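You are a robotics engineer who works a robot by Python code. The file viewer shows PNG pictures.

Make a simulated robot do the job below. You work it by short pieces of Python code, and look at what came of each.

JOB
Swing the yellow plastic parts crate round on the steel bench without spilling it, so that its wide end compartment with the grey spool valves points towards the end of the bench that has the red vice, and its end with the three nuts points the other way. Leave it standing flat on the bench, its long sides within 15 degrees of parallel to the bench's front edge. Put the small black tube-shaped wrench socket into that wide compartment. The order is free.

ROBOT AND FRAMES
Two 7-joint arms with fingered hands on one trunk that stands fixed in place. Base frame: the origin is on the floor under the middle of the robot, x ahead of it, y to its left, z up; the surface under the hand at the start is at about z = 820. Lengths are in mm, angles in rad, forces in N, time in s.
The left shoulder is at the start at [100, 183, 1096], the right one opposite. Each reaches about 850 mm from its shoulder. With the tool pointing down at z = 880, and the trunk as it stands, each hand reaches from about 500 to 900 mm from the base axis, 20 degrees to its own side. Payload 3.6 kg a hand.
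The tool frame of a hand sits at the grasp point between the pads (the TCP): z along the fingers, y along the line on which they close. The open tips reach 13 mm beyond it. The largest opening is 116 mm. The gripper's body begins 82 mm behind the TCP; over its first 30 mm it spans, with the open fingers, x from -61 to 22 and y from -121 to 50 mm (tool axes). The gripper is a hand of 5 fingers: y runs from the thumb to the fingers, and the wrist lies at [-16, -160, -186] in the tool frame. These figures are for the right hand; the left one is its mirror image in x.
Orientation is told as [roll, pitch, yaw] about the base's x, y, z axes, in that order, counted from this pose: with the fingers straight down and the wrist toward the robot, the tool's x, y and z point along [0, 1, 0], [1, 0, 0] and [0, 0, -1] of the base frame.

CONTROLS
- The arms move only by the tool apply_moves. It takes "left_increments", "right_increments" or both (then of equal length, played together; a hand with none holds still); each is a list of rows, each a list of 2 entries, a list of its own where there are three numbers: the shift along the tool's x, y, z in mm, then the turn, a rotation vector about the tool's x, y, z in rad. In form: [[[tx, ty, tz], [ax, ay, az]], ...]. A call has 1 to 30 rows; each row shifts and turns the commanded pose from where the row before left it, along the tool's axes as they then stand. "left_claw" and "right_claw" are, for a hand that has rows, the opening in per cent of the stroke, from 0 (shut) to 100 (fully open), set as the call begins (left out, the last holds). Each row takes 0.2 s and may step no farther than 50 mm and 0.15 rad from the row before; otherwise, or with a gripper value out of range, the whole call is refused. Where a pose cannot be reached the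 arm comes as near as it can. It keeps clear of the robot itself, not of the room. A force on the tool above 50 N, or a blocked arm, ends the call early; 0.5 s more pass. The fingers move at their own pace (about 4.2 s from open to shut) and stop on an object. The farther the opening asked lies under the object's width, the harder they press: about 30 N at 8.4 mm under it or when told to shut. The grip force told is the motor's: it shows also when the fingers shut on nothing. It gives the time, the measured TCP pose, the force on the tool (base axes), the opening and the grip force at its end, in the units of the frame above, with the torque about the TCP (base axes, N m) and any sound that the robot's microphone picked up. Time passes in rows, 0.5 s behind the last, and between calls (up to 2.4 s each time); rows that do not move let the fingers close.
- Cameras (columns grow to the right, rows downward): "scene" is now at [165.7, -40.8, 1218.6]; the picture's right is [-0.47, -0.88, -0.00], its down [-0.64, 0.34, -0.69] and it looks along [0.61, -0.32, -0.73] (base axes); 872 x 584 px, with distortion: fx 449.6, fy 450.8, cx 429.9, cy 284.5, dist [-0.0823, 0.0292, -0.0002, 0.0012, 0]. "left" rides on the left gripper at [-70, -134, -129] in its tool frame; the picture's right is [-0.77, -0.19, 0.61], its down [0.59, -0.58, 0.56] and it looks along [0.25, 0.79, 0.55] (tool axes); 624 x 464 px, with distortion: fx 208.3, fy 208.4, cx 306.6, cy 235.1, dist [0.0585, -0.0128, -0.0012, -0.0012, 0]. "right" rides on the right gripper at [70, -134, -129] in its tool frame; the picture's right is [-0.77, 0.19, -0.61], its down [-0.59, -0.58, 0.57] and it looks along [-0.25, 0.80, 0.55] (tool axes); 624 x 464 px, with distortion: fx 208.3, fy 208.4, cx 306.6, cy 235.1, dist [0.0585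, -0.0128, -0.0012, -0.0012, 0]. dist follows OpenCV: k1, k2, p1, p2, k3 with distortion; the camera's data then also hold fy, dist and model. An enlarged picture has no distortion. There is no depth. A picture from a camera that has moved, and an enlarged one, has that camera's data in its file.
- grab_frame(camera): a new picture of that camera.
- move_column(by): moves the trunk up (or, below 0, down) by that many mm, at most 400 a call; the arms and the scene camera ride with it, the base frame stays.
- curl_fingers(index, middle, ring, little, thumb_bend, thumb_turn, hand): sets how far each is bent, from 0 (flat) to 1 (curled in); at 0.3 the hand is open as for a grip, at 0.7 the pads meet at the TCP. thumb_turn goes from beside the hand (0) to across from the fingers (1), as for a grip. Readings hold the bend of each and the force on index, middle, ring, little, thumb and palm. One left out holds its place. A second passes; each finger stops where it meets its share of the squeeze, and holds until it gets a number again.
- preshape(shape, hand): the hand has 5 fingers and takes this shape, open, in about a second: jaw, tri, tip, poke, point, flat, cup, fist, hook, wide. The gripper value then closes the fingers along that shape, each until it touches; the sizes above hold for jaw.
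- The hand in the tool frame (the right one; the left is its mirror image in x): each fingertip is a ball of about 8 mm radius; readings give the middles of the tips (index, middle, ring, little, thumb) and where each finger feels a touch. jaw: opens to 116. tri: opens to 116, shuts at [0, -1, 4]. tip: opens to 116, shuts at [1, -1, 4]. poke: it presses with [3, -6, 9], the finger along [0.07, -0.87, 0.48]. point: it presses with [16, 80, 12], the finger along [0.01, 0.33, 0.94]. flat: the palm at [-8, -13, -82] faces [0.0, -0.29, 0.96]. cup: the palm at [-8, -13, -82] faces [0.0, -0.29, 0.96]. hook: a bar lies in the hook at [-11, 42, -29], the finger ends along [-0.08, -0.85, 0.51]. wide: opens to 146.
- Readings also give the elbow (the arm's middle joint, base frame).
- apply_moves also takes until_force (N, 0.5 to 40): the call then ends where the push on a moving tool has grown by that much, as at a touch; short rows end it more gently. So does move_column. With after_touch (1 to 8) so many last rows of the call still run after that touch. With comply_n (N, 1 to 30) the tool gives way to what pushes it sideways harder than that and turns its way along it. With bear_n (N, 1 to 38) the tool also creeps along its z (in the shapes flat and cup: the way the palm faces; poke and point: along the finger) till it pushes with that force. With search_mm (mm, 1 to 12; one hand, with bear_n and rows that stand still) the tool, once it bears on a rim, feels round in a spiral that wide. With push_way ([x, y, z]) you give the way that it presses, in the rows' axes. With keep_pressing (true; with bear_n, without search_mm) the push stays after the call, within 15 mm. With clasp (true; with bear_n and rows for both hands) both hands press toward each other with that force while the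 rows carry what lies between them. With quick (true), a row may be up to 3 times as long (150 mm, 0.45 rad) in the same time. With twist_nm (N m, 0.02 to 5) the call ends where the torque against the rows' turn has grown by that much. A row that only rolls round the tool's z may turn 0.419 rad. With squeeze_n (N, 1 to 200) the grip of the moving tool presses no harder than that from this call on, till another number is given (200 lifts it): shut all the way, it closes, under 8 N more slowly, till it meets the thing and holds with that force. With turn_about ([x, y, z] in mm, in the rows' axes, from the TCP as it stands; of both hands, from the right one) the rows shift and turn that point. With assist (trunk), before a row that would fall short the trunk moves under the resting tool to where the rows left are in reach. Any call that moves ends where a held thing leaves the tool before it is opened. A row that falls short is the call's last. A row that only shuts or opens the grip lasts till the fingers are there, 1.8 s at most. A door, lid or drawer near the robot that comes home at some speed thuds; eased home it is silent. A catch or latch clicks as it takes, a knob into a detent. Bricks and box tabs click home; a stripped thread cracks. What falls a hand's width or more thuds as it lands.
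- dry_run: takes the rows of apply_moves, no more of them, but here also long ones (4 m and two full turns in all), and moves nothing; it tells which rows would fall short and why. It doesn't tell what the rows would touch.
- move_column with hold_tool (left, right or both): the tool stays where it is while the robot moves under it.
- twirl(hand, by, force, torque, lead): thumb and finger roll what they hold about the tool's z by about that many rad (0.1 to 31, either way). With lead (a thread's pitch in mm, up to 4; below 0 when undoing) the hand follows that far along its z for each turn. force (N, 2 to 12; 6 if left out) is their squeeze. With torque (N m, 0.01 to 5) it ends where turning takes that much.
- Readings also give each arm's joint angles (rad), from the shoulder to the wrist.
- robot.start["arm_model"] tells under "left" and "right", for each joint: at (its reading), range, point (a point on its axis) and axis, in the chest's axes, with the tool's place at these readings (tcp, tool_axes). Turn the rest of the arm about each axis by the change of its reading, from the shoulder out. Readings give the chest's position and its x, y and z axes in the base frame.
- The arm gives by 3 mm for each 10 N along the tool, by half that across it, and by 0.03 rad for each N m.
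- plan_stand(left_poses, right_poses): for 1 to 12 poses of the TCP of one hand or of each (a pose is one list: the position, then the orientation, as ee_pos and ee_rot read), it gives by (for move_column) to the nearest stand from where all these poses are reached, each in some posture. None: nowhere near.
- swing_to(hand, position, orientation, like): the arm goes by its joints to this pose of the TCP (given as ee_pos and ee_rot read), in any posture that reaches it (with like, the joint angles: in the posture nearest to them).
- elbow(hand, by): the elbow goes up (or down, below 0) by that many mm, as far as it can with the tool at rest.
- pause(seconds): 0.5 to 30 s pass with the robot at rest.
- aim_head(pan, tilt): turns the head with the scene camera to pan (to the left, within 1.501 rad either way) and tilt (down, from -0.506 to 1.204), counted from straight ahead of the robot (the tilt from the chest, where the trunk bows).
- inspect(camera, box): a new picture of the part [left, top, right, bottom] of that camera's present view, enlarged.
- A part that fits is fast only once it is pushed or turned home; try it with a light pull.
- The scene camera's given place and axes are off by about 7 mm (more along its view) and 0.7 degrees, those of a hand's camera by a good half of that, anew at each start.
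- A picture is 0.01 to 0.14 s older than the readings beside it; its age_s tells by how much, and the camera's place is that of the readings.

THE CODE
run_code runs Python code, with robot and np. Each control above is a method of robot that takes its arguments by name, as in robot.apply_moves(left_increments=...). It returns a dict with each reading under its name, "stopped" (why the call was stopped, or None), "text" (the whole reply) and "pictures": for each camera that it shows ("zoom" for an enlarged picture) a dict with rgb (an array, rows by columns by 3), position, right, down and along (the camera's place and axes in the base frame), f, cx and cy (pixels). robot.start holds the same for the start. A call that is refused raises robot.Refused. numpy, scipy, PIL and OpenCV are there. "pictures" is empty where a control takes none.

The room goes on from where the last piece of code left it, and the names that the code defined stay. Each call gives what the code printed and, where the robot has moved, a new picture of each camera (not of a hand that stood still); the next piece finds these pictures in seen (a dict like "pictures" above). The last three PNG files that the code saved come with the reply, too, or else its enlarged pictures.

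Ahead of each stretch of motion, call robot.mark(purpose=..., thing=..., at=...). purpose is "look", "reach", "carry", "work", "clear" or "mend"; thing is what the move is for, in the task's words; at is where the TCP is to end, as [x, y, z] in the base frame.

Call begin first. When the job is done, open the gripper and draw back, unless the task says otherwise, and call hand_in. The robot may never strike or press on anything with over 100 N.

Request:
begin()

```text
The code runs in /workdir/runs/start0.
time_s: 0.0
left_ee_pos: [589.4, -104.0, 1273.6]
left_ee_rot: [0.001, -0.001, 0.0]
left_ft_force: [0.1, -0.2, -0.6]
left_ft_torque: [-0.01, -0.02, 0.0]
left_grip_width: 116.0
left_grasp_force: 0.0
left_shape: jaw
left_bend: [0.3, 0.3, 0.3, 0.3, 0.3, 0.98]
left_finger forces: [0.1, 0.1, 0.0, 0.0, 0.1, 0.1]
left_fingertips: [[-8.6, 65.8, 5.4], [9.8, 66.0, 5.0], [26.8, 65.9, 0.3], [43.4, 66.0, -19.9], [0.0, -67.1, 4.2]]
left_joint angles: [2.286, 0.318, -0.62, 0.948, 0.796, -1.93, 0.85]
left_elbow: [357.2, 104.4, 1257.2]
right_ee_pos: [329.7, -491.2, 1139.7]
right_ee_rot: [-0.001, 0.001, 0.001]
right_ft_force: [0.8, -0.9, -0.7]
right_ft_torque: [0.01, 0.01, 0.02]
right_grip_width: 116.0
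right_grasp_force: 0.1
right_shape: jaw
right_bend: [0.3, 0.3, 0.3, 0.3, 0.3, 0.98]
right_finger forces: [0.1, 0.1, 0.0, 0.0, 0.0, 0.0]
right_fingertips: [[9.3, 65.4, 5.4], [-10.1, 65.9, 4.7], [-28.8, 65.9, -0.1], [-43.7, 66.4, -20.0], [0.2, -66.3, 4.3]]
right_joint angles: [-0.319, 1.436, 1.604, 1.806, 1.693, -1.822, 0.093]
right_elbow: [38.5, -504.0, 1069.7]
trunk travel left (down, up): [-264.0, 498.0]
chest position: [59.2, -1.1, 1071.9]
chest axes: [[0.9803, 0.0005, -0.1975], [-0.0004, 1.0, 0.0005], [0.1975, -0.0004, 0.9803]]
head pan, tilt: [-0.489, 0.812]
at 0 s; pictures: scene, right, left
```

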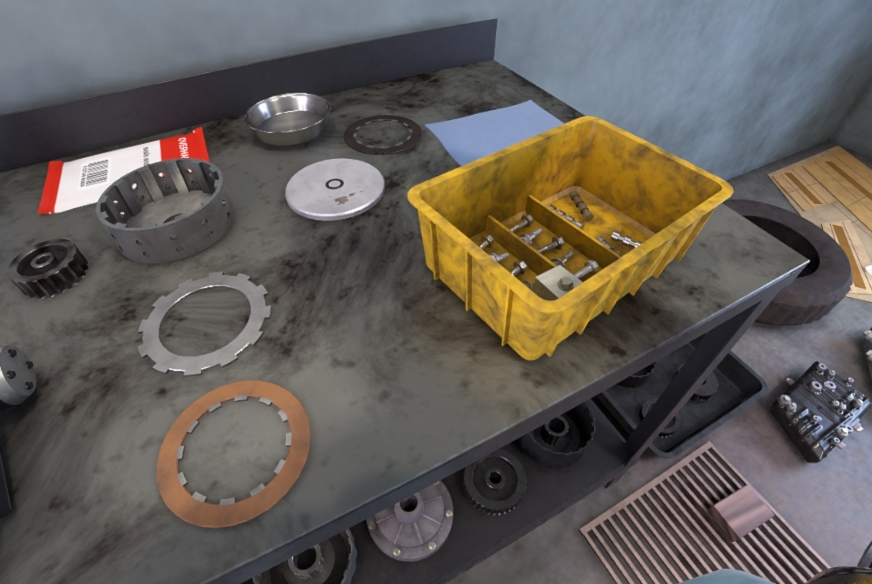

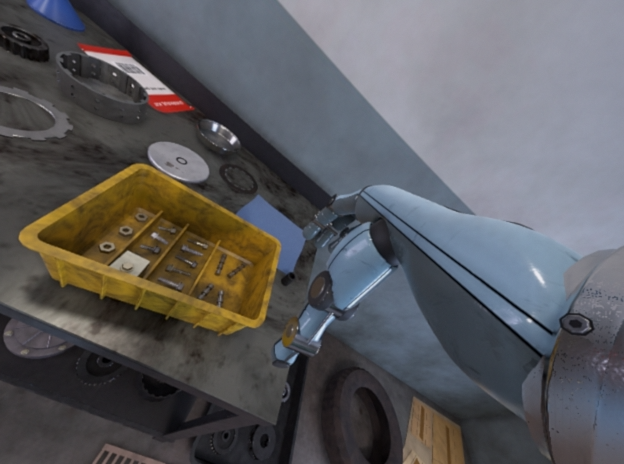

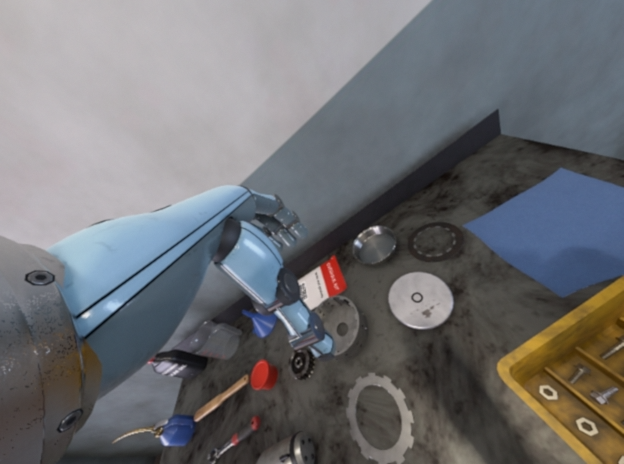

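```python
import numpy as np, cv2, json
from PIL import Image
s=robot.start
print(s.keys())
for k,p in s['pictures'].items():
    print(k,{kk:(vv if kk!='rgb' else vv.shape) for kk,vv in p.items()})
print(json.dumps(s['arm_model'],default=lambda o: np.array(o).tolist()))
z1=robot.inspect(camera='scene',box=[390,90,760,380])
z2=robot.inspect(camera='right',box=[10,140,320,370])
z3=robot.inspect(camera='right',box=[240,230,340,305])
print({kk:(vv if kk!='rgb' else vv.shape) for kk,vv in z1['pictures']['zoom'].items()})
```

```text
dict_keys(['stopped', 'text', 'time_s', 'left_ee_pos', 'left_ee_rot', 'left_ft_force', 'left_ft_torque', 'left_grip_width', 'left_grasp_force', 'left_shape', 'left_bend', 'left_finger forces', 'left_fingertips', 'left_joint angles', 'left_elbow', 'right_ee_pos', 'right_ee_rot', 'right_ft_force', 'right_ft_torque', 'right_grip_width', 'right_grasp_force', 'right_shape', 'right_bend', 'right_finger forces', 'right_fingertips', 'right_joint angles', 'right_elbow', 'trunk travel left (down, up)', 'chest position', 'chest axes', 'head pan, tilt', 'pictures', 'arm_model'])
scene {'position': array([ 165.7,  -40.8, 1218.6]), 'right': array([-4.696e-01, -8.829e-01, -3.000e-04]), 'down': array([-0.6405,  0.3409, -0.6882]), 'along': array([ 0.6077, -0.323 , -0.7255]), 'f': 449.6, 'cx': 429.9, 'cy': 284.5, 'fy': 450.8, 'dist': array([-0.0823,  0.0292, -0.0002,  0.0012,  0.    ]), 'model': 'radial', 'age_s': 0.023, 'rgb': (584, 872, 3)}
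right {'position': array([ 196. , -421.5, 1269.5]), 'right': array([ 0.1877, -0.7691,  0.611 ]), 'down': array([-0.5759, -0.5902, -0.5657]), 'along': array([ 0.7957, -0.2456, -0.5537]), 'f': 208.3, 'cx': 306.6, 'cy': 235.1, 'fy': 208.4, 'dist': array([ 0.0585, -0.0128, -0.0012, -0.0012,  0.    ]), 'model': 'radial', 'age_s': 0.042, 'rgb': (464, 624, 3)}
left {'position': array([ 456.5, -173.8, 1401.6]), 'right': array([-0.183 , -0.7696, -0.6117]), 'down': array([-0.5772,  0.5878, -0.5669]), 'along': array([ 0.7959,  0.2493, -0.5518]), 'f': 208.3, 'cx': 306.6, 'cy': 235.1, 'fy': 208.4, 'dist': array([ 0.0585, -0.0128, -0.0012, -0.0012,  0.    ]), 'model': 'radial', 'age_s': 0.039, 'rgb': (464, 624, 3)}
{"left": {"at": [2.28551, 0.318, -0.62012, 0.94806, 0.795, -1.92964, 0.84963], "range": [[-1.15192, 2.96706], [-0.40143, 2.56563], [-2.56563, 2.56563], [0.03491, 2.51327], [-2.86234, 2.86234], [-2.00713, 2.00713], [-3.00197, 3.00197]], "point": [[19.7, 125.1, 0.0], [34.8, 183.3, 31.8], [105.5, 166.8, 90.9], [255.0, 106.8, 241.2], [283.1, 50.4, 314.5], [285.7, -87.2, 453.9], [333.0, -87.2, 425.9]], "axis": [[0.0, -0.9555, -0.2951], [-0.6557, -0.2228, 0.7214], [-0.7549, 0.1762, -0.6317], [0.3921, -0.6509, -0.6501], [-0.0133, 0.7026, -0.7114], [-0.3821, -0.6611, -0.6457], [-0.8605, -0.0003, 0.5095]], "slides": [false, false, false, false, false, false, false], "tcp": [479.4, -103.4, 302.8], "tool_axes": [[-0.0008, 1.0, -0.0008], [0.9804, 0.0009, 0.1972], [0.1972, -0.0006, -0.9804]]}, "right": {"at": [-0.31922, 1.43693, 1.60396, 1.80624, 1.69227, -1.82247, 0.09268], "range": [[-1.15192, 2.96706], [-0.40143, 2.56563], [-2.56563, 2.56563], [0.03491, 2.51327], [-2.86234, 2.86234], [-2.00713, 2.00713], [-3.00197, 3.00197]], "point": [[19.6, -124.1, 0.1], [13.3, -191.8, 1.1], [1.0,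 -284.0, -9.4], [-20.5, -503.2, -6.1], [3.0, -523.8, 85.4], [57.2, -506.2, 272.7], [104.5, -506.2, 244.7]], "axis": [[-0.0002, -0.9552, 0.296], [-0.9496, 0.093, 0.2995], [-0.132, -0.9848, -0.1127], [-0.9585, 0.0978, 0.2679], [0.2766, 0.0902, 0.9567], [0.0474, -0.9957, 0.0802], [0.8607, -0.0001, -0.5092]], "slides": [false, false, false, false, false, false, false], "tcp": [250.9, -490.0, 121.7], "tool_axes": [[-0.0003, 1.0, -0.0006], [0.9803, 0.0004, 0.1975], [0.1975, -0.0006, -0.9803]]}}
{'position': array([ 165.7,  -40.8, 1218.6]), 'right': array([-4.696e-01, -8.829e-01, -3.000e-04]), 'down': array([-0.6405,  0.3409, -0.6882]), 'along': array([ 0.6077, -0.323 , -0.7255]), 'f': 868.4, 'cx': 141.8, 'cy': 391.9, 'age_s': 0.023, 'rgb': (583, 872, 3)}
at 0 s; pictures: 002_zoom.png, 003_zoom.png, 004_zoom.png
```

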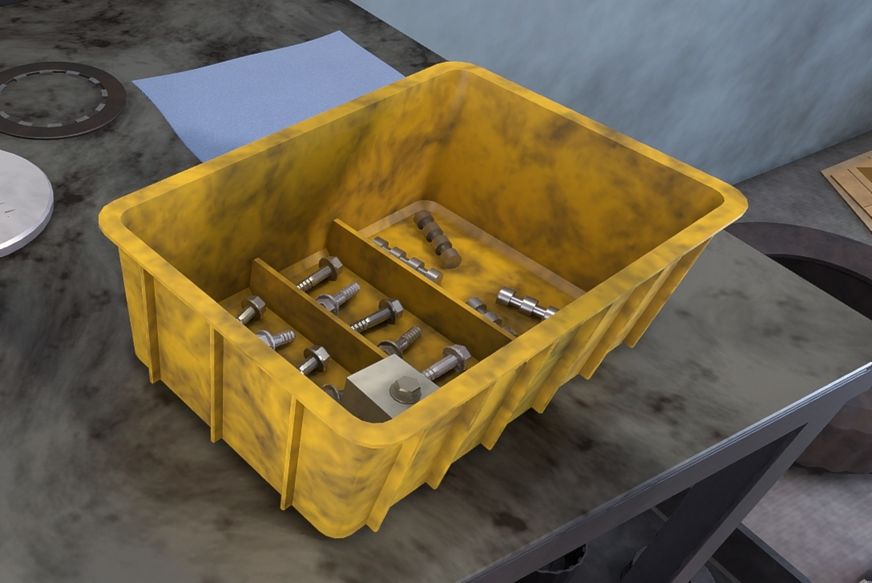

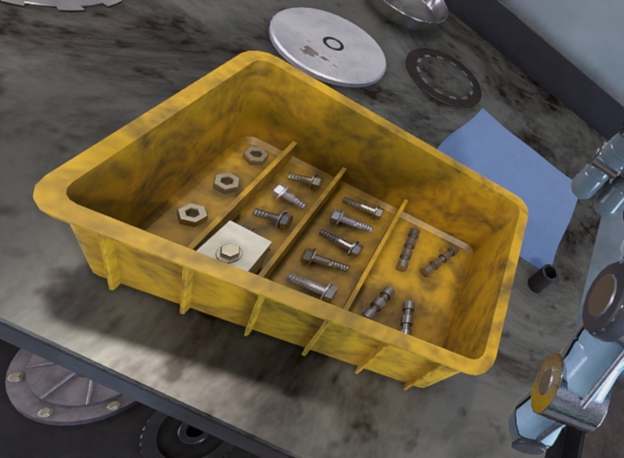

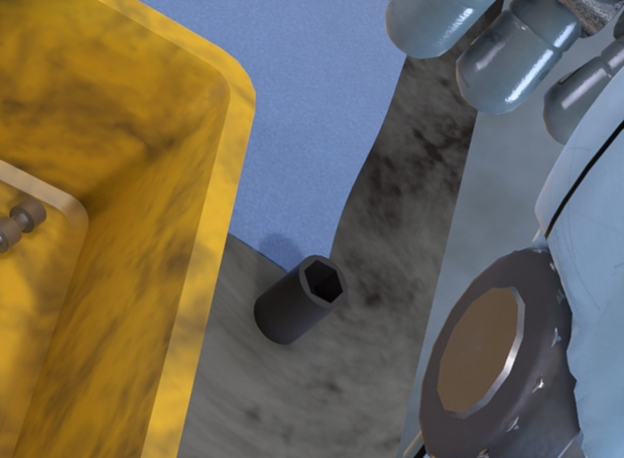

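```python
P0=dict(s['pictures']); Z1=z1['pictures']['zoom'];Z2=z2['pictures']['zoom'];Z3=z3['pictures']['zoom']
def ray(p,u,v):
    f=p['f'];fy=p.get('fy',f)
    if 'dist' in p and p['dist'] is not None:
        K=np.array([[f,0,p['cx']],[0,fy,p['cy']],[0,0,1.]])
        x,y=cv2.undistortPointsIter(np.array([[[u,v]]],float),K,np.array(p['dist'],float),None,None,(cv2.TERM_CRITERIA_COUNT|cv2.TERM_CRITERIA_EPS,100,1e-9))[0,0]
    else:
        x=(u-p['cx'])/f;y=(v-p['cy'])/fy
    d=x*np.array(p['right'])+y*np.array(p['down'])+np.array(p['along'])
    return np.array(p['position'],float),d/np.linalg.norm(d)
def onz(p,u,v,z):
    o,d=ray(p,u,v);return o+d*(z-o[2])/d[2]
def proj(p,X):
    X=np.atleast_2d(np.array(X,float))-p['position']
    c=np.stack([X@p['right'],X@p['down'],X@p['along']],1)
    f=p['f'];fy=p.get('fy',f)
    K=np.array([[f,0,p['cx']],[0,fy,p['cy']],[0,0,1.]])
    d=np.array(p.get('dist',np.zeros(5)),float)
    return cv2.projectPoints(c,np.zeros(3),np.zeros(3),K,d)[0][:,0]
def tri(obs):
    A=np.zeros((3,3));b=np.zeros(3);R=[]
    for p,u,v in obs:
        o,d=ray(p,u,v);M=np.eye(3)-np.outer(d,d);A+=M;b+=M@o;R.append((o,M))
    X=np.linalg.solve(A,b)
    return X,[float(np.linalg.norm(M@(X-o))) for o,M in R]
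np.set_printoptions(precision=1,suppress=True,linewidth=160)
ZL=robot.inspect(camera='left',box=[440,260,624,464])['pictures']['zoom']
robot.mark(purpose='look',thing='the red vice',at=s['right_ee_pos'])
r=robot.aim_head(pan=0.55,tilt=0.7)
print(r['text'])
```

```text
time_s: 1.7
left_ee_pos: [589.1, -104.0, 1273.2]
left_ee_rot: [0.001, 0.001, 0.0]
left_ft_force: [-0.8, 0.1, 0.4]
left_ft_torque: [-0.04, 0.0, -0.02]
left_grip_width: 116.0
left_grasp_force: 0.1
left_shape: jaw
left_bend: [0.3, 0.3, 0.3, 0.3, 0.3, 0.98]
left_finger forces: [0.1, 0.0, 0.0, 0.0, 0.0, 0.0]
left_fingertips: [[-8.6, 65.8, 5.4], [9.8, 66.0, 5.0], [26.8, 65.9, 0.3], [43.4, 66.0, -19.9], [0.0, -67.1, 4.2]]
left_joint angles: [2.285, 0.319, -0.62, 0.951, 0.796, -1.932, 0.852]
left_elbow: [357.2, 104.4, 1257.2]
right_ee_pos: [329.6, -491.2, 1139.5]
right_ee_rot: [-0.001, 0.001, 0.001]
right_ft_force: [0.4, -0.5, -0.3]
right_ft_torque: [0.0, -0.02, 0.01]
right_grip_width: 116.0
right_grasp_force: 0.1
right_shape: jaw
right_bend: [0.3, 0.3, 0.3, 0.3, 0.3, 0.98]
right_finger forces: [0.0, 0.1, 0.0, 0.1, 0.0, 0.0]
right_fingertips: [[9.3, 65.4, 5.4], [-10.1, 65.9, 4.7], [-28.8, 65.9, -0.1], [-43.7, 66.4, -20.0], [0.2, -66.3, 4.3]]
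right_joint angles: [-0.319, 1.436, 1.604, 1.806, 1.693, -1.822, 0.093]
right_elbow: [38.5, -504.0, 1069.7]
trunk travel left (down, up): [-264.0, 498.0]
chest position: [59.2, -1.1, 1071.9]
chest axes: [[0.9803, 0.0001, -0.1975], [0.0, 1.0, 0.0005], [0.1975, -0.0005, 0.9803]]
head pan, tilt: [0.552, 0.7]
at 2 s; pictures: scene, 005_zoom.png
```

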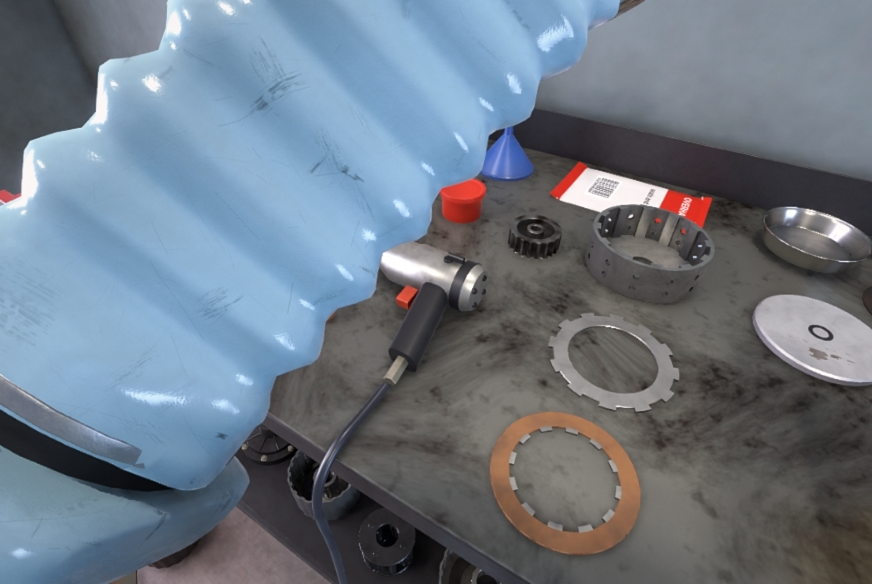

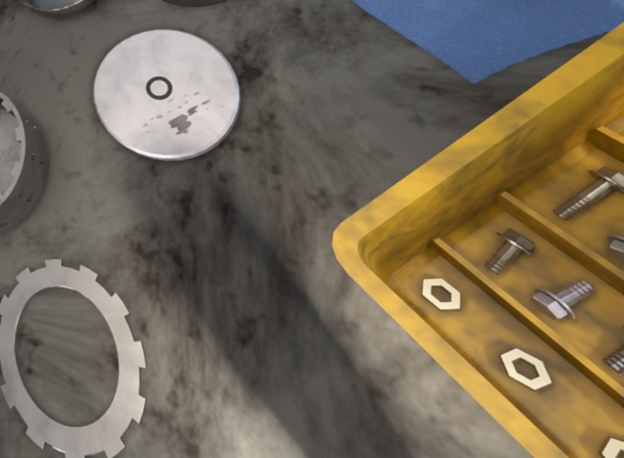

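```python
P1=seen['scene']
print({kk:(vv if kk!='rgb' else vv.shape) for kk,vv in P1.items()})
S=P0['scene'];Rr=P0['right'];L=P0['left']
# crate rim corners
print('far-left',tri([(Z1,100,215),(Z2,255,51),(ZL,333,240)]))
print('near-left',tri([(Z1,368,447),(Z2,35,196)]))
print('far-right',tri([(Z1,458,61),(Z2,526,203)]))
print('near-right',tri([(Z1,747,203),(Z2,485,372)]))
print('disc centre',tri([(S,335,184),(Z2,333,43),(ZL,159,88),(P1,820,333)]))
print('cloth corner',tri([(S,425,124),(Z2,483,110),(L,465,225)]))
print('cloth corner2',tri([(S,532,100),(L,561,168)]))
print('bench far right',tri([(S,495,60),(L,501,134)]))
print('bench near right',tri([(S,809,261),(Rr,277,425)]))
for n,(u,v) in dict(edge1=(809,261),edge2=(640,354),edge3=(420,467),edge4=(205,582),back=(495,60),back2=(0,170)).items(): print(n,onz(S,u,v,820))
print('socket base',onz(Z3,279,319,820),'top',[onz(Z3,322,281,z) for z in (850,860,870,880)])
for n,(u,v) in dict(disc=(335,186),discR=(384,185),discN=(345,219),ring=(205,323),ringR=(272,315),cu=(234,453),cuR=(311,430),dark=(382,134),clothN=(462,166)).items(): print(n,onz(S,u,v,822))
zv=robot.inspect(camera='scene',box=[0,160,90,230])
```

```text
{'position': array([ 167.7,   47.2, 1228.6]), 'right': array([ 0.5, -0.9, -0. ]), 'down': array([-0.5, -0.3, -0.8]), 'along': array([ 0.7,  0.4, -0.6]), 'f': 449.6, 'cx': 429.9, 'cy': 284.5, 'fy': 450.8, 'dist': array([-0.1,  0. , -0. ,  0. ,  0. ]), 'model': 'radial', 'age_s': 0.043, 'rgb': (584, 872, 3)}
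far-left (array([ 543.3, -203.5,  929.8]), [10.059534496249077, 5.211960461862833, 10.059269561541514])
near-left (array([ 331.2, -237.9,  933.5]), [0.5526522910213661, 0.5526522910214986])
far-right (array([ 574.9, -505. ,  941.7]), [1.3562226767727683, 1.3562226767726626])
near-right (array([ 373.7, -537.9,  936.6]), [2.0595683705139622, 2.059568370513834])
disc centre (array([ 738.3, -172.5,  837.2]), [10.332779993786804, 3.4283877278903687, 11.657187701484618, 0.6329888055301577])
cloth corner (array([ 856.4, -388.1,  825.1]), [9.314481891844164, 4.235071907419838, 10.203736002313487])
cloth corner2 (array([ 849.9, -619.5,  828.2]), [14.244583424871358, 14.244583424871431])
bench far right (array([1065.6, -674.5,  829.2]), [15.275469808257805, 15.275469808257737])
bench near right (array([ 297.5, -679.5,  826.1]), [1.3618777889201406, 1.3618777889201106])
edge1 [ 298.1 -689.1  820. ]
edge2 [ 301.4 -370.3  820. ]
edge3 [ 306.3 -105.4  820. ]
edge4 [302.   84.4 820. ]
back [1082.1 -705.2  820. ]
back2 [1094.   315.3  820. ]
socket base [ 586.4 -601.4  820. ] top [array([ 593.5, -603.2,  850. ]), array([ 584. , -598.9,  860. ]), array([ 574.5, -594.5,  870. ]), array([ 565. , -590.2,  880. ])]
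disc [ 752.2 -186.   822. ]
discR [ 718.2 -254.   822. ]
discN [ 667.3 -171.   822. ]
ring [565.6  39.1 822. ]
ringR [540.9 -33.6 822. ]
cu [395.   40.7 822. ]
cuR [384.3 -30.  822. ]
dark [ 868.4 -316.3  822. ]
clothN [ 708.  -388.4  822. ]
at 2 s; pictures: 008_zoom.png
```

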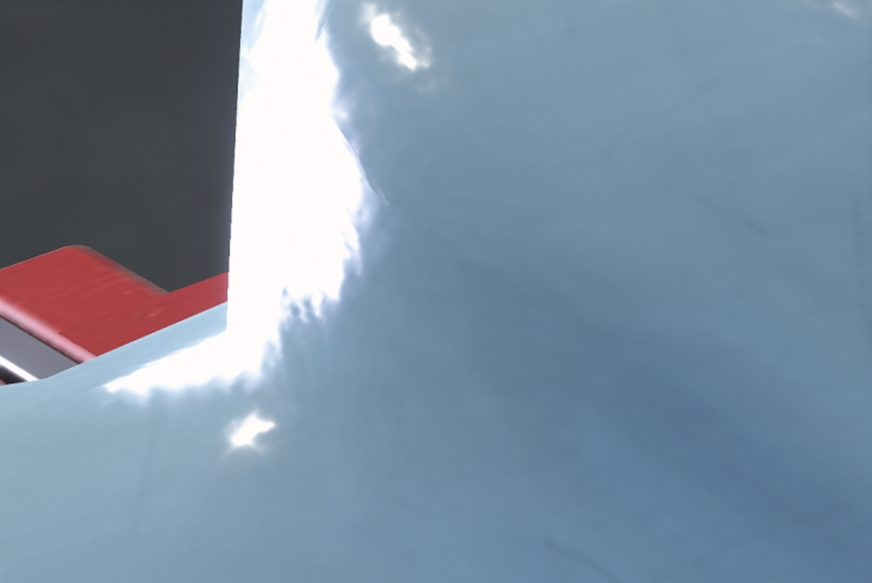

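```python
robot.mark(purpose='look',thing='the yellow parts crate',at=s['right_ee_pos'])
r=robot.aim_head(pan=-0.80,tilt=0.70)
P2=robot.grab_frame(camera='scene')['pictures']['scene']
Z4=robot.inspect(camera='scene',box=[270,110,650,400])['pictures']['zoom']
Z5=robot.inspect(camera='right',box=[175,215,305,335])['pictures']['zoom']
print(P2['position'])
print('cloth near corners',onz(ZL,476,83,821),onz(Z3,300,280,821),onz(Z3,229,234,821))
```

```text
[ 153.7  -65.9 1228.5]
cloth near corners [ 626.4 -370.1  821. ] [ 613.3 -604.5  821. ] [ 611.8 -561.9  821. ]
at 4 s; pictures: scene, 011_zoom.png, 012_zoom.png
```

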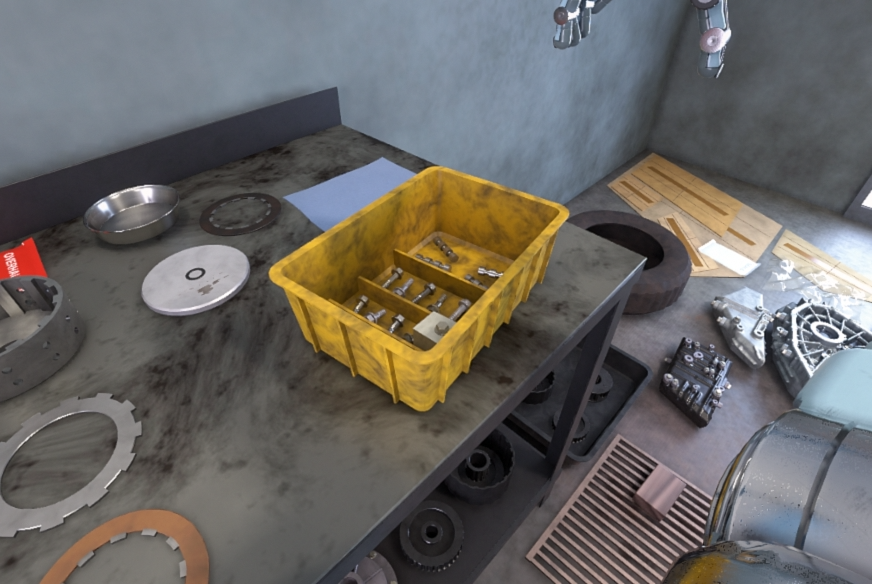

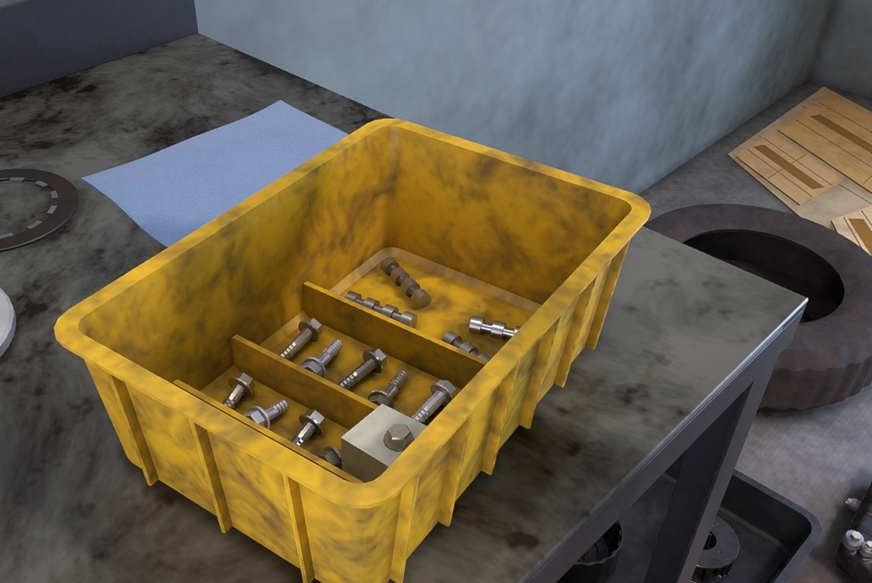

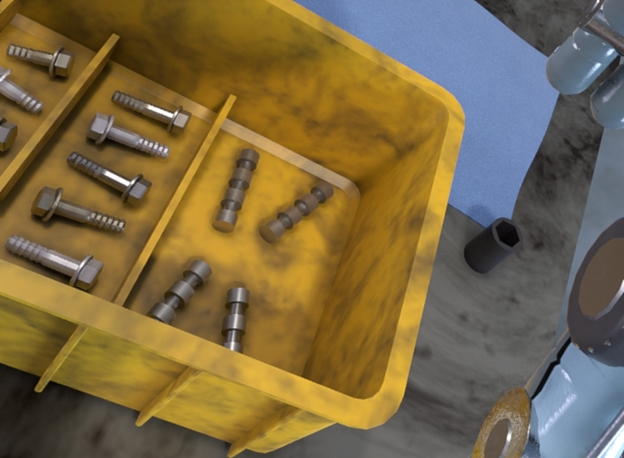

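```python
from scipy.optimize import least_squares
from scipy.spatial.transform import Rotation as Rot, Slerp
def topview(p,z,x0=250,x1=800,y0=-720,y1=0,k=1.4):
    W=int((y1-y0)*k);H=int((x1-x0)*k)
    ys=y1-np.arange(W)/k;xs=x1-np.arange(H)/k
    X=np.stack([np.repeat(xs,W),np.tile(ys,H),np.full(W*H,z)],1)
    uv=proj(p,X).reshape(H,W,2).astype(np.float32)
    im=cv2.remap(p['rgb'],uv[...,0],uv[...,1],cv2.INTER_CUBIC)
    for x in range(int(np.ceil(x0/50)*50),x1,50):
        cv2.line(im,(0,int((x1-x)*k)),(W,int((x1-x)*k)),(0,200,255),1);cv2.putText(im,str(x),(2,int((x1-x)*k)-2),0,0.4,(255,255,255))
    for y in range(int(np.ceil(y0/50)*50),y1,50):
        cv2.line(im,(int((y1-y)*k),0),(int((y1-y)*k),H),(0,200,255),1);cv2.putText(im,str(y),(int((y1-y)*k)+2,12),0,0.4,(255,255,255))
    return im
print('divider top far',tri([(Z4,304,282),(Z5,232,96),(Z1,335,219)]))
print('divider2 top far',tri([(Z4,234,336),(Z5,116,36),(Z1,255,259)]))
print('floor corner',tri([(Z4,391,247),(Z5,357,187),(Z1,422,200)]))
print('block bolt',tri([(Z4,398,435),(Z2,230,251),(Z1,406,387)]))
print('valve end',tri([(Z4,471,323),(Z5,239,292),(Z1,500,294)]))
a=topview(Z4,935,300,620,-580,-160,1.5);b=topview(Z2,935,300,620,-580,-160,1.5)
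Image.fromarray(np.hstack([a,b])).save('top.png')
a=topview(Z4,828,340,660,-660,-340,2);b=topview(Z5,828,340,660,-660,-340,2)
Image.fromarray(np.hstack([a,b])).save('top2.png')
```

```text
divider top far (array([ 542.9, -393.2,  866.2]), [0.9419831002345499, 0.07147958481409393, 0.8812223758523742])
divider2 top far (array([ 533.3, -322. ,  864.3]), [1.4212705445006082, 0.21041058453588868, 1.2580728201366875])
floor corner (array([ 555.8, -491.4,  843.2]), [4.142227250772429, 1.3860445200849767, 3.2593104637690615])
block bolt (array([ 383.6, -318. ,  882.5]), [1.7084652268694287, 1.1985098987636393, 0.7602457785783001])
valve end (array([ 448.2, -463.4,  842.4]), [1.6909700293473078, 1.3987159100646938, 0.9467847715783435])
at 4 s; pictures: top.png, top2.png
```

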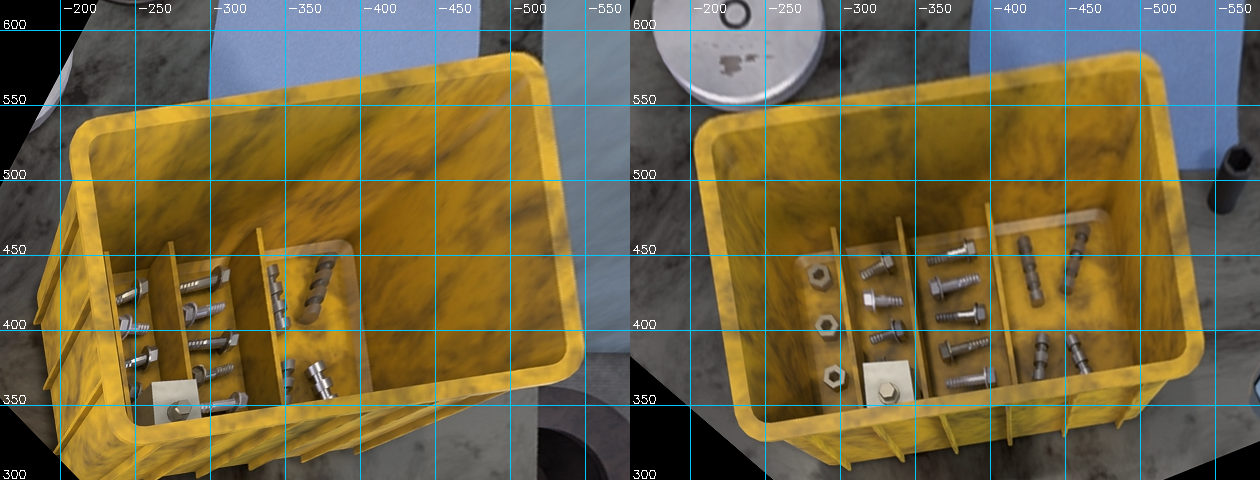

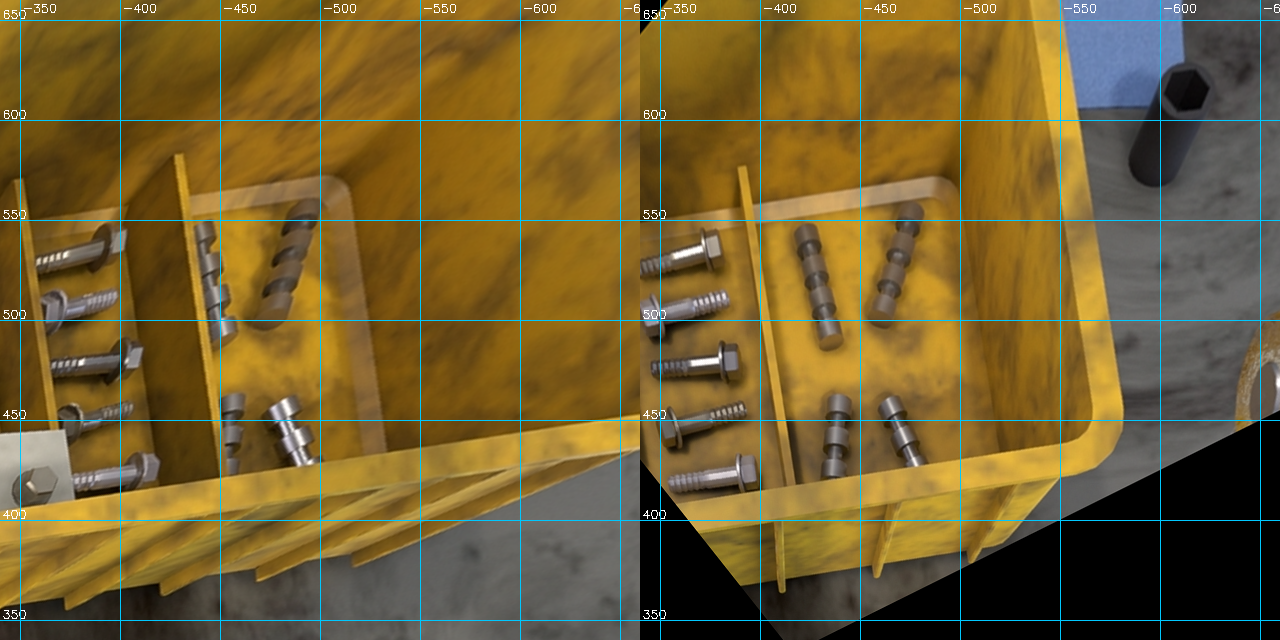

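```python
R0=np.array([[0,1,0],[1,0,0],[0,0,-1.]]).T
def RR(roll=0,pitch=0,yaw=0): return Rot.from_euler('xyz',[roll,pitch,yaw]).as_matrix()@R0
def Rd(yaw,pitch=0,roll=0): return RR(*np.radians([roll,pitch,yaw]))
def rpy(R): return Rot.from_matrix(R@R0.T).as_euler('xyz')
def pose(r,h='right'): return np.array(r[h+'_ee_pos'],float),RR(*r[h+'_ee_rot'])
def rows_of(start,poses):
    p,R=start;out=[]
    for q,Q in poses:
        q=np.array(q,float)
        out.append([(R.T@(q-p)).tolist(),Rot.from_matrix(R.T@Q).as_rotvec().tolist()]);p,R=q,Q
    return out
def chk(rows): return len(rows),round(max(np.linalg.norm(a) for a,b in rows),1),round(max(np.linalg.norm(b) for a,b in rows),3)
def ease(n,a=0.25):
    t=(np.arange(n)+0.5)/n;v=np.minimum(1,np.minimum(t,1-t)/a+0.15);return np.cumsum(v)/v.sum()
def bez(pts,t):
    pts=[np.array(p,float) for p in pts]
    while len(pts)>1: pts=[(1-t)*a+t*b for a,b in zip(pts,pts[1:])]
    return pts[0]
def path(start,ctrl,R1,n,r0=0,r1=1):
    sl=Slerp([0,1],Rot.from_matrix([start[1],R1]))
    return [(bez([start[0]]+list(ctrl),t),sl(float(np.clip((t-r0)/(r1-r0),0,1))).as_matrix()) for t in ease(n)]
def show(r,h='right'):
    print('t',r['time_s'],'stopped',r['stopped'])
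    for l in r['text'].split('\n'):
        if not l.startswith('left' if h=='right' else 'right') and not l.startswith(('chest axes','head','time','trunk')): print(' ',l)
cur=pose(r)
C=np.array([456,-376.]);a0=99.3;D=145
def gp(c,a,z): return np.array([c[0]+D*np.cos(np.radians(a)),c[1]+D*np.sin(np.radians(a)),z]),Rd(a)
pre=gp(C,a0,985)
ps=path(cur,[[400,-300,1100],pre[0]],pre[1],6)+[gp(C,a0,895)]+[gp(C,a,895) for a in np.linspace(a0,-100,18)[1:]]
d=robot.dry_run(right_increments=rows_of(cur,ps));print(d['text'])
kp=[gp(C,a,895) for a in (a0,50,0,-50,-100)]+[(np.array([584,-600,848]),Rd(20)),(np.array([456,-280,856]),Rd(45))]
print(robot.plan_stand(right_poses=[list(map(float,p))+list(map(float,rpy(R))) for p,R in kp])['text'])
```

```text
every row is in reach
right fingertips at the last pose, as now bent (base frame): [[429.0, -585.0, 892.0], [410.0, -582.0, 892.0], [392.0, -579.0, 897.0], [377.0, -576.0, 916.0], [443.0, -452.0, 893.0]]
by: None
at 4 s; pictures: scene
```

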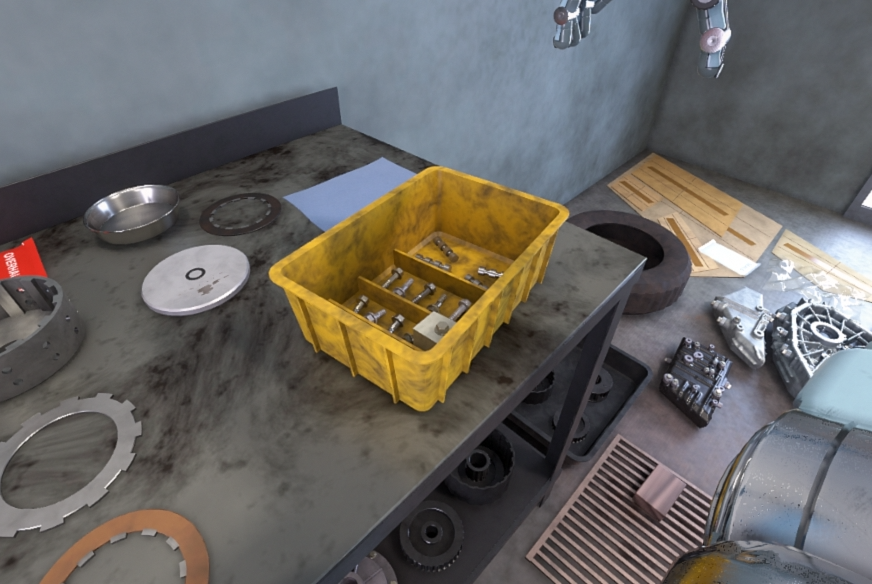

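```python
for p,R in kp:
    print(p,np.degrees(rpy(R)),robot.plan_stand(right_poses=[list(map(float,p))+list(map(float,rpy(R)))])['text'])
ps2=ps+[gp(C,-100,980),(np.array([584,-600,980]),Rd(20)),(np.array([584,-600,848]),Rd(20)),(np.array([584,-600,1000]),Rd(20)),(np.array([456,-280,1000]),Rd(45)),(np.array([456,-280,856]),Rd(45))]
d=robot.dry_run(right_increments=rows_of(cur,ps2));print(d['text'],d.keys())
AM=s['arm_model']['right']
def fk(q,r=r):
    T=np.eye(4);pts=[]
    for i in range(7):
        a=np.array(AM['axis'][i]);a/=np.linalg.norm(a);p=np.array(AM['point'][i])
        pts.append(T[:3,:3]@p+T[:3,3])
        M=np.eye(4);M[:3,:3]=Rot.from_rotvec(a*(q[i]-AM['at'][i])).as_matrix();M[:3,3]=p-M[:3,:3]@p;T=T@M
    A=np.array(r['chest axes']).T;o=np.array(r['chest position'])
    return o+A@(T[:3,:3]@AM['tcp']+T[:3,3]),A@T[:3,:3]@np.array(AM['tool_axes']).T,[o+A@p for p in pts]
lo,hi=np.array(AM['range']).T
def ik(p,R,q0):
    def f(q):
        a,B,_=fk(q);return np.r_[(a-p),300*Rot.from_matrix(B@R.T).as_rotvec(),3*(q-q0)]
    o=least_squares(f,np.clip(q0,lo+1e-3,hi-1e-3),bounds=(lo,hi));return o.x,np.linalg.norm(o.fun[:6])
q=np.array(r['right_joint angles'])
for p,R in ps2:
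    q,e=ik(p,R,q);print(p,round(np.degrees(rpy(R))[2]),np.degrees(q).round(),round(e,1),fk(q)[2][3])
```

```text
[ 432.6 -232.9  895. ] [ 0.   0.  99.3] by: 0.0
[ 549.2 -264.9  895. ] [ 0.  0. 50.] by: 0.0
[ 601. -376.  895.] [0. 0. 0.] by: 0.0
[ 549.2 -487.1  895. ] [  0.   0. -50.] by: 0.0
[ 430.8 -518.8  895. ] [   0.    0. -100.] by: 0.0
[ 584 -600  848] [ 0.  0. 20.] by: None
[ 456 -280  856] [ 0.  0. 45.] by: 0.0
every row is in reach
right fingertips at the last pose, as now bent (base frame): [[497.0, -227.0, 853.0], [510.0, -240.0, 853.0], [523.0, -253.0, 858.0], [534.0, -264.0, 878.0], [409.0, -327.0, 854.0]] dict_keys(['stopped', 'text', 'every row is in reach', 'right fingertips at the last pose, as now bent (base frame)', 'pictures'])
[ 342.9 -455.2 1131.1] 10 [ -17.   82.   87.  106.  103. -101.    2.] 0.0 [  43.1 -504.8 1067.1]
[ 368.3 -388.1 1109.2] 30 [-14.  84.  76. 108. 115. -93.  -8.] 0.0 [  57.8 -505.9 1069.9]
[ 390.5 -331.  1081.1] 50 [-11.  89.  61. 107. 126. -85. -25.] 0.0 [  78.1 -505.9 1085.9]
[ 409.7 -284.1 1047. ] 70 [-10.  99.  44. 104. 142. -77. -49.] 0.1 [ 104.8 -498.7 1131.6]
[ 425.9 -247.1 1006.7] 90 [ 41.  82.   1. 101. 132. -93. -52.] 0.1 [ 199.8 -485.5 1053.2]
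[ 432.6 -232.9  985. ] 99 [ 48.  75.  -6.  98. 130. -99. -58.] 0.0 [ 233.2 -469.5 1033.6]
[ 432.6 -232.9  895. ] 99 [ 37.  71.  -7. 100. 123. -93. -66.] 0.0 [ 211.6 -470.8  992.8]
[ 462.1 -231.1  895. ] 88 [ 36.  72.  -7. 100. 119. -85. -59.] 0.0 [ 207.8 -472.8  994.1]
[ 491.4 -235.4  895. ] 76 [ 35.  73.  -6. 101. 115. -78. -51.] 0.0 [ 203.3 -475.3  996.8]
[ 519.3 -245.5  895. ] 64 [ 34.  74.  -6. 101. 110. -70. -42.] 0.0 [ 198.2 -478.3 1001.2]
[ 544.5 -261.1  895. ] 52 [ 32.  76.  -6. 102. 104. -64. -31.] 0.0 [ 192.7 -481.7 1007.4]
[ 566.  -281.5  895. ] 41 [ 31.  78.  -7. 103.  96. -58. -19.] 0.0 [ 187.2 -485.  1014.8]
[ 582.9 -305.8  895. ] 29 [ 31.  79.  -7. 104.  87. -55.  -5.] 0.0 [ 182.2 -487.8 1021.7]
[ 594.5 -333.   895. ] 17 [ 30.  80.  -7. 105.  77. -54.  10.] 0.0 [ 178.2 -489.6 1025.8]
[ 600.3 -362.1  895. ] 6 [ 29.  81.  -7. 106.  66. -57.  24.] 0.0 [ 175.3 -490.5 1026.7]
[ 600.1 -391.7  895. ] -6 [ 28.  81.  -6. 107.  57. -61.  37.] 0.0 [ 173.5 -491.  1026.2]
[ 594.  -420.7  895. ] -18 [ 28.  81.  -6. 108.  50. -68.  49.] 0.0 [ 172.5 -491.2 1025.9]
[ 582.  -447.8  895. ] -30 [ 27.  81.  -6. 109.  44. -75.  59.] 0.0 [ 172.3 -491.3 1026. ]
[ 564.8 -471.9  895. ] -41 [ 28.  81.  -6. 110.  40. -84.  68.] 0.0 [ 173.2 -491.1 1026.1]
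[ 543. -492.  895.] -53 [ 28.  81.  -7. 110.  37. -93.  77.] 0.0 [ 175.  -490.5 1025.7]
[ 517.7 -507.2  895. ] -65 [  29.   80.   -7.  111.   36. -102.   85.] 0.0 [ 177.9 -489.4 1023.8]
[ 489.7 -517.   895. ] -77 [  30.   79.   -8.  111.   35. -112.   92.] 0.0 [ 181.7 -487.6 1020. ]
[ 460.4 -520.9  895. ] -88 [  36.   87.  -20.  111.   45. -115.  109.] 0.1 [ 181.5 -491.9 1063.4]
[ 430.8 -518.8  895. ] -100 [  53.   95.  -43.  112.   58. -115.  126.] 0.2 [ 185.7 -488.4 1111.6]
[ 430.8 -518.8  980. ] -100 [ 103.  102.  -87.  111.   67. -115.  122.] 0.4 [ 178.1 -475.9 1178.5]
[ 584 -600  980] 20 [ 69.  86. -36.  30. 118. -77. -60.] 0.4 [ 239.4 -467.6 1110.1]
[ 584 -600  848] 20 [ 49.  80. -31.  34. 126. -65. -68.] 0.1 [ 226.4 -474.2 1045.9]
[ 584 -600 1000] 20 [ 75.  85. -37.  25. 114. -80. -60.] 0.2 [ 249.4 -460.9 1121.7]
[ 456 -280 1000] 45 [ 22.  72.  30. 117. 101. -85. -10.] 0.2 [ 157.2 -488.2  991.7]
[ 456 -280  856] 45 [  7.  58.  23. 121.  88. -75. -23.] 0.0 [ 103.3 -463.3  910.6]
at 4 s; pictures: scene
```

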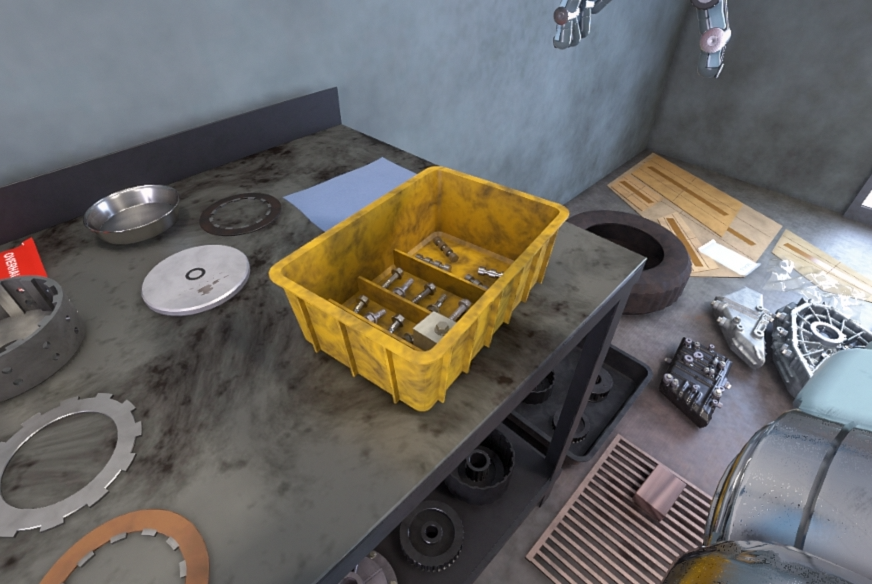

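```python
cur=pose(r)
pre=gp(C,a0,975)
ps=path(cur,[[400,-310,1110],[pre[0][0],pre[0][1],1040],pre[0]],pre[1],17,0,0.97)
rows=rows_of(cur,ps);print(chk(rows))
robot.mark(purpose='reach',thing='the yellow parts crate, its nut-end wall',at=gp(C,a0,895)[0].tolist())
r=robot.apply_moves(right_increments=rows,right_claw=45);show(r);cmd=ps[-1]
```

```text
(17, np.float64(35.2), np.float64(0.128))
t 7.3 stopped None
  right_ee_pos: [433.7, -232.3, 977.0]
  right_ee_rot: [-0.001, -0.007, 1.731]
  right_ft_force: [0.2, 0.0, 0.0]
  right_ft_torque: [0.02, 0.02, 0.02]
  right_grip_width: 52.9
  right_grasp_force: 0.1
  right_shape: jaw
  right_bend: [0.52, 0.52, 0.52, 0.52, 0.52, 1.0]
  right_finger forces: [0.1, 0.0, 0.0, 0.0, 0.0, 0.0]
  right_fingertips: [[8.8, 34.3, 5.9], [-9.7, 33.9, 4.1], [-27.5, 34.8, -0.5], [-44.2, 38.7, -16.8], [-0.3, -34.4, 5.1]]
  right_joint angles: [-0.871, 2.185, 0.997, 1.585, 2.864, -1.347, -1.616]
  right_elbow: [192.9, -447.1, 1204.2]
  right joints allow a turn about the tool's z of: [1.571, -0.698]
  chest position: [59.1, -1.1, 1072.1]
at 7 s; pictures: scene, right
```

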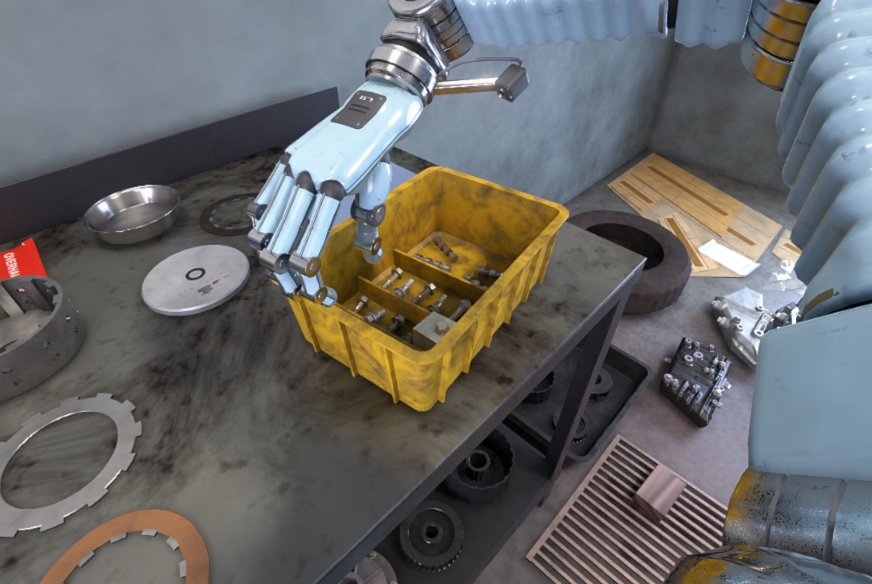

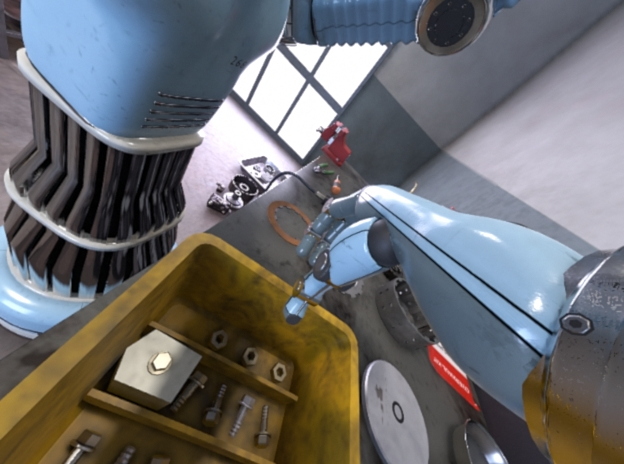

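```python
H1=seen['right']
Z6=robot.inspect(camera='right',box=[100,210,380,464])['pictures']['zoom']
print('bolt',tri([(H1,160,362),(Z2,230,251)]))
print('nuts',tri([(H1,219,339),(Z2,192,213)]),tri([(H1,252,356),(Z2,226,181)]),tri([(H1,280,371),(Z2,256,154)]))
a=topview(H1,935,300,620,-580,-160,1.5);b=topview(Z2,935,300,620,-580,-160,1.5)
Image.fromarray(np.hstack([a,b])).save('top.png')
ps=[gp(C,a0,895)]+[gp(C,a,895) for a in np.linspace(a0,-110,29)[1:]]
print(robot.dry_run(right_increments=rows_of(cmd,ps))['text'])
```

```text
bolt (array([ 389.7, -315.6,  872.4]), [0.7162067205370742, 0.7162067205370247])
nuts (array([ 424. , -256.7,  828. ]), [0.42489471537386014, 0.42489471537389173]) (array([ 472.3, -246.6,  822.4]), [0.2023274307516322, 0.20232743075161191]) (array([ 514.2, -242. ,  827.8]), [0.45624938867478493, 0.4562493886746213])
right hand would fall short: row 15, 16, 17, 18, 19, 20, 21, 22, 23, 24, 25, 26, 27, 28, 29 (row 15: joint 2, 5 at its end (1 is at the shoulder); short by 4.0 mm and 0.035 rad; another posture of the arm reaches the last pose; with assist the robot looks for a place from which the rows are in reach)
right fingertips at the last pose, as now bent (base frame): [[404.0, -547.0, 891.0], [386.0, -540.0, 892.0], [370.0, -536.0, 896.0], [353.0, -533.0, 912.0], [419.0, -479.0, 891.0]]
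at 7 s; pictures: scene, top.png
```

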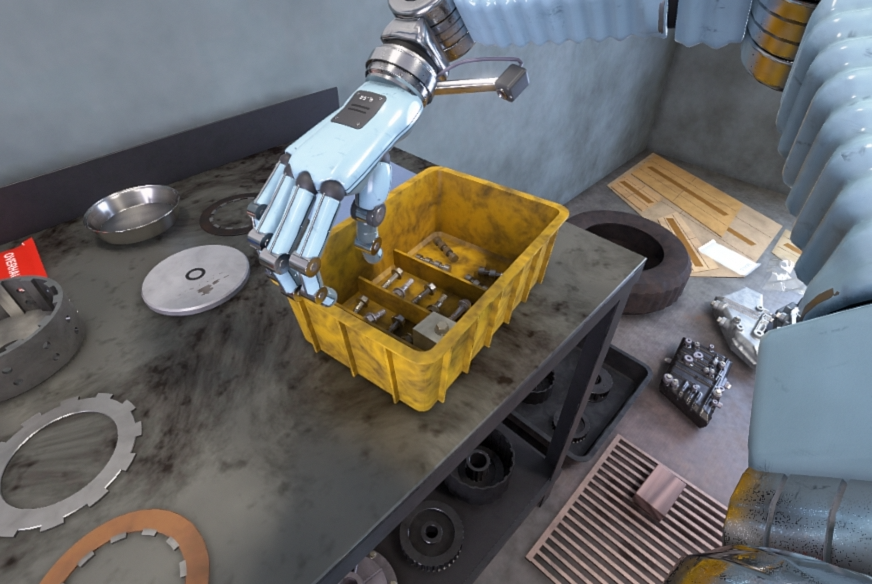

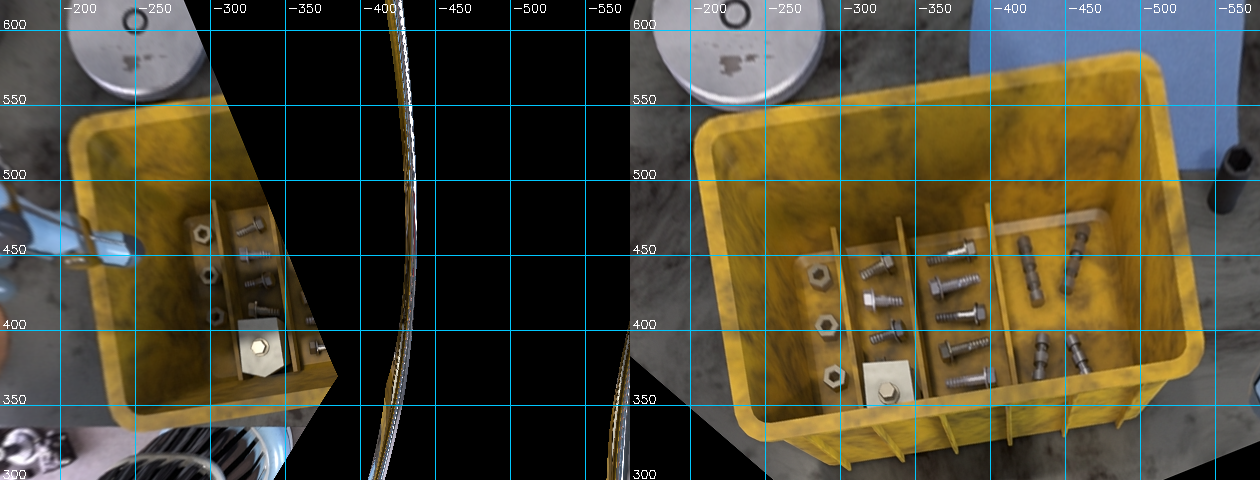

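```python
def gp2(c,a,z,pitch): return np.array([c[0]+D*np.cos(np.radians(a)),c[1]+D*np.sin(np.radians(a)),z]),Rd(a,pitch)
C=np.array([459,-376.])
for pitch in (0,8,12,16,20):
  for dc in ([0,0],[-15,0],[-15,40],[-15,-30]):
    ps=[gp2(C,a0,893,pitch)]+[gp2(C+np.array(dc)*min(1,(a0-a)/70),a,893,pitch) for a in np.linspace(a0,-105,29)[1:]]
    print(pitch,dc,robot.dry_run(right_increments=rows_of(cmd,ps))['text'].split('\n')[0][:220])
```

```text
0 [0, 0] right hand would fall short: row 16, 17, 18, 19, 20, 21, 22, 23, 24, 25, 26, 27, 28, 29 (row 16: joint 2, 5 at its end (1 is at the shoulder); short by 15.0 mm and 0.122 rad; another posture of the arm reaches the last p
0 [-15, 0] right hand would fall short: row 16, 17, 18, 19, 20, 21, 22, 23, 24, 25, 26, 27, 28, 29 (row 16: joint 2, 5 at its end (1 is at the shoulder); short by 13.0 mm and 0.105 rad; another posture of the arm reaches the last p
0 [-15, 40] right hand would fall short: row 15, 16, 17, 18, 19, 20, 21, 22, 23, 24, 25, 26, 27, 28, 29 (row 15: joint 2, 5 at its end (1 is at the shoulder); short by 17.0 mm and 0.14 rad; another posture of the arm reaches the las
0 [-15, -30] every row is in reach
8 [0, 0] every row is in reach
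8 [-15, 0] every row is in reach
8 [-15, 40] every row is in reach
8 [-15, -30] every row is in reach
12 [0, 0] every row is in reach
12 [-15, 0] every row is in reach
12 [-15, 40] every row is in reach
12 [-15, -30] every row is in reach
16 [0, 0] every row is in reach
16 [-15, 0] every row is in reach
16 [-15, 40] every row is in reach
16 [-15, -30] every row is in reach
20 [0, 0] every row is in reach
20 [-15, 0] every row is in reach
20 [-15, 40] every row is in reach
20 [-15, -30] every row is in reach
at 7 s; pictures: scene
```

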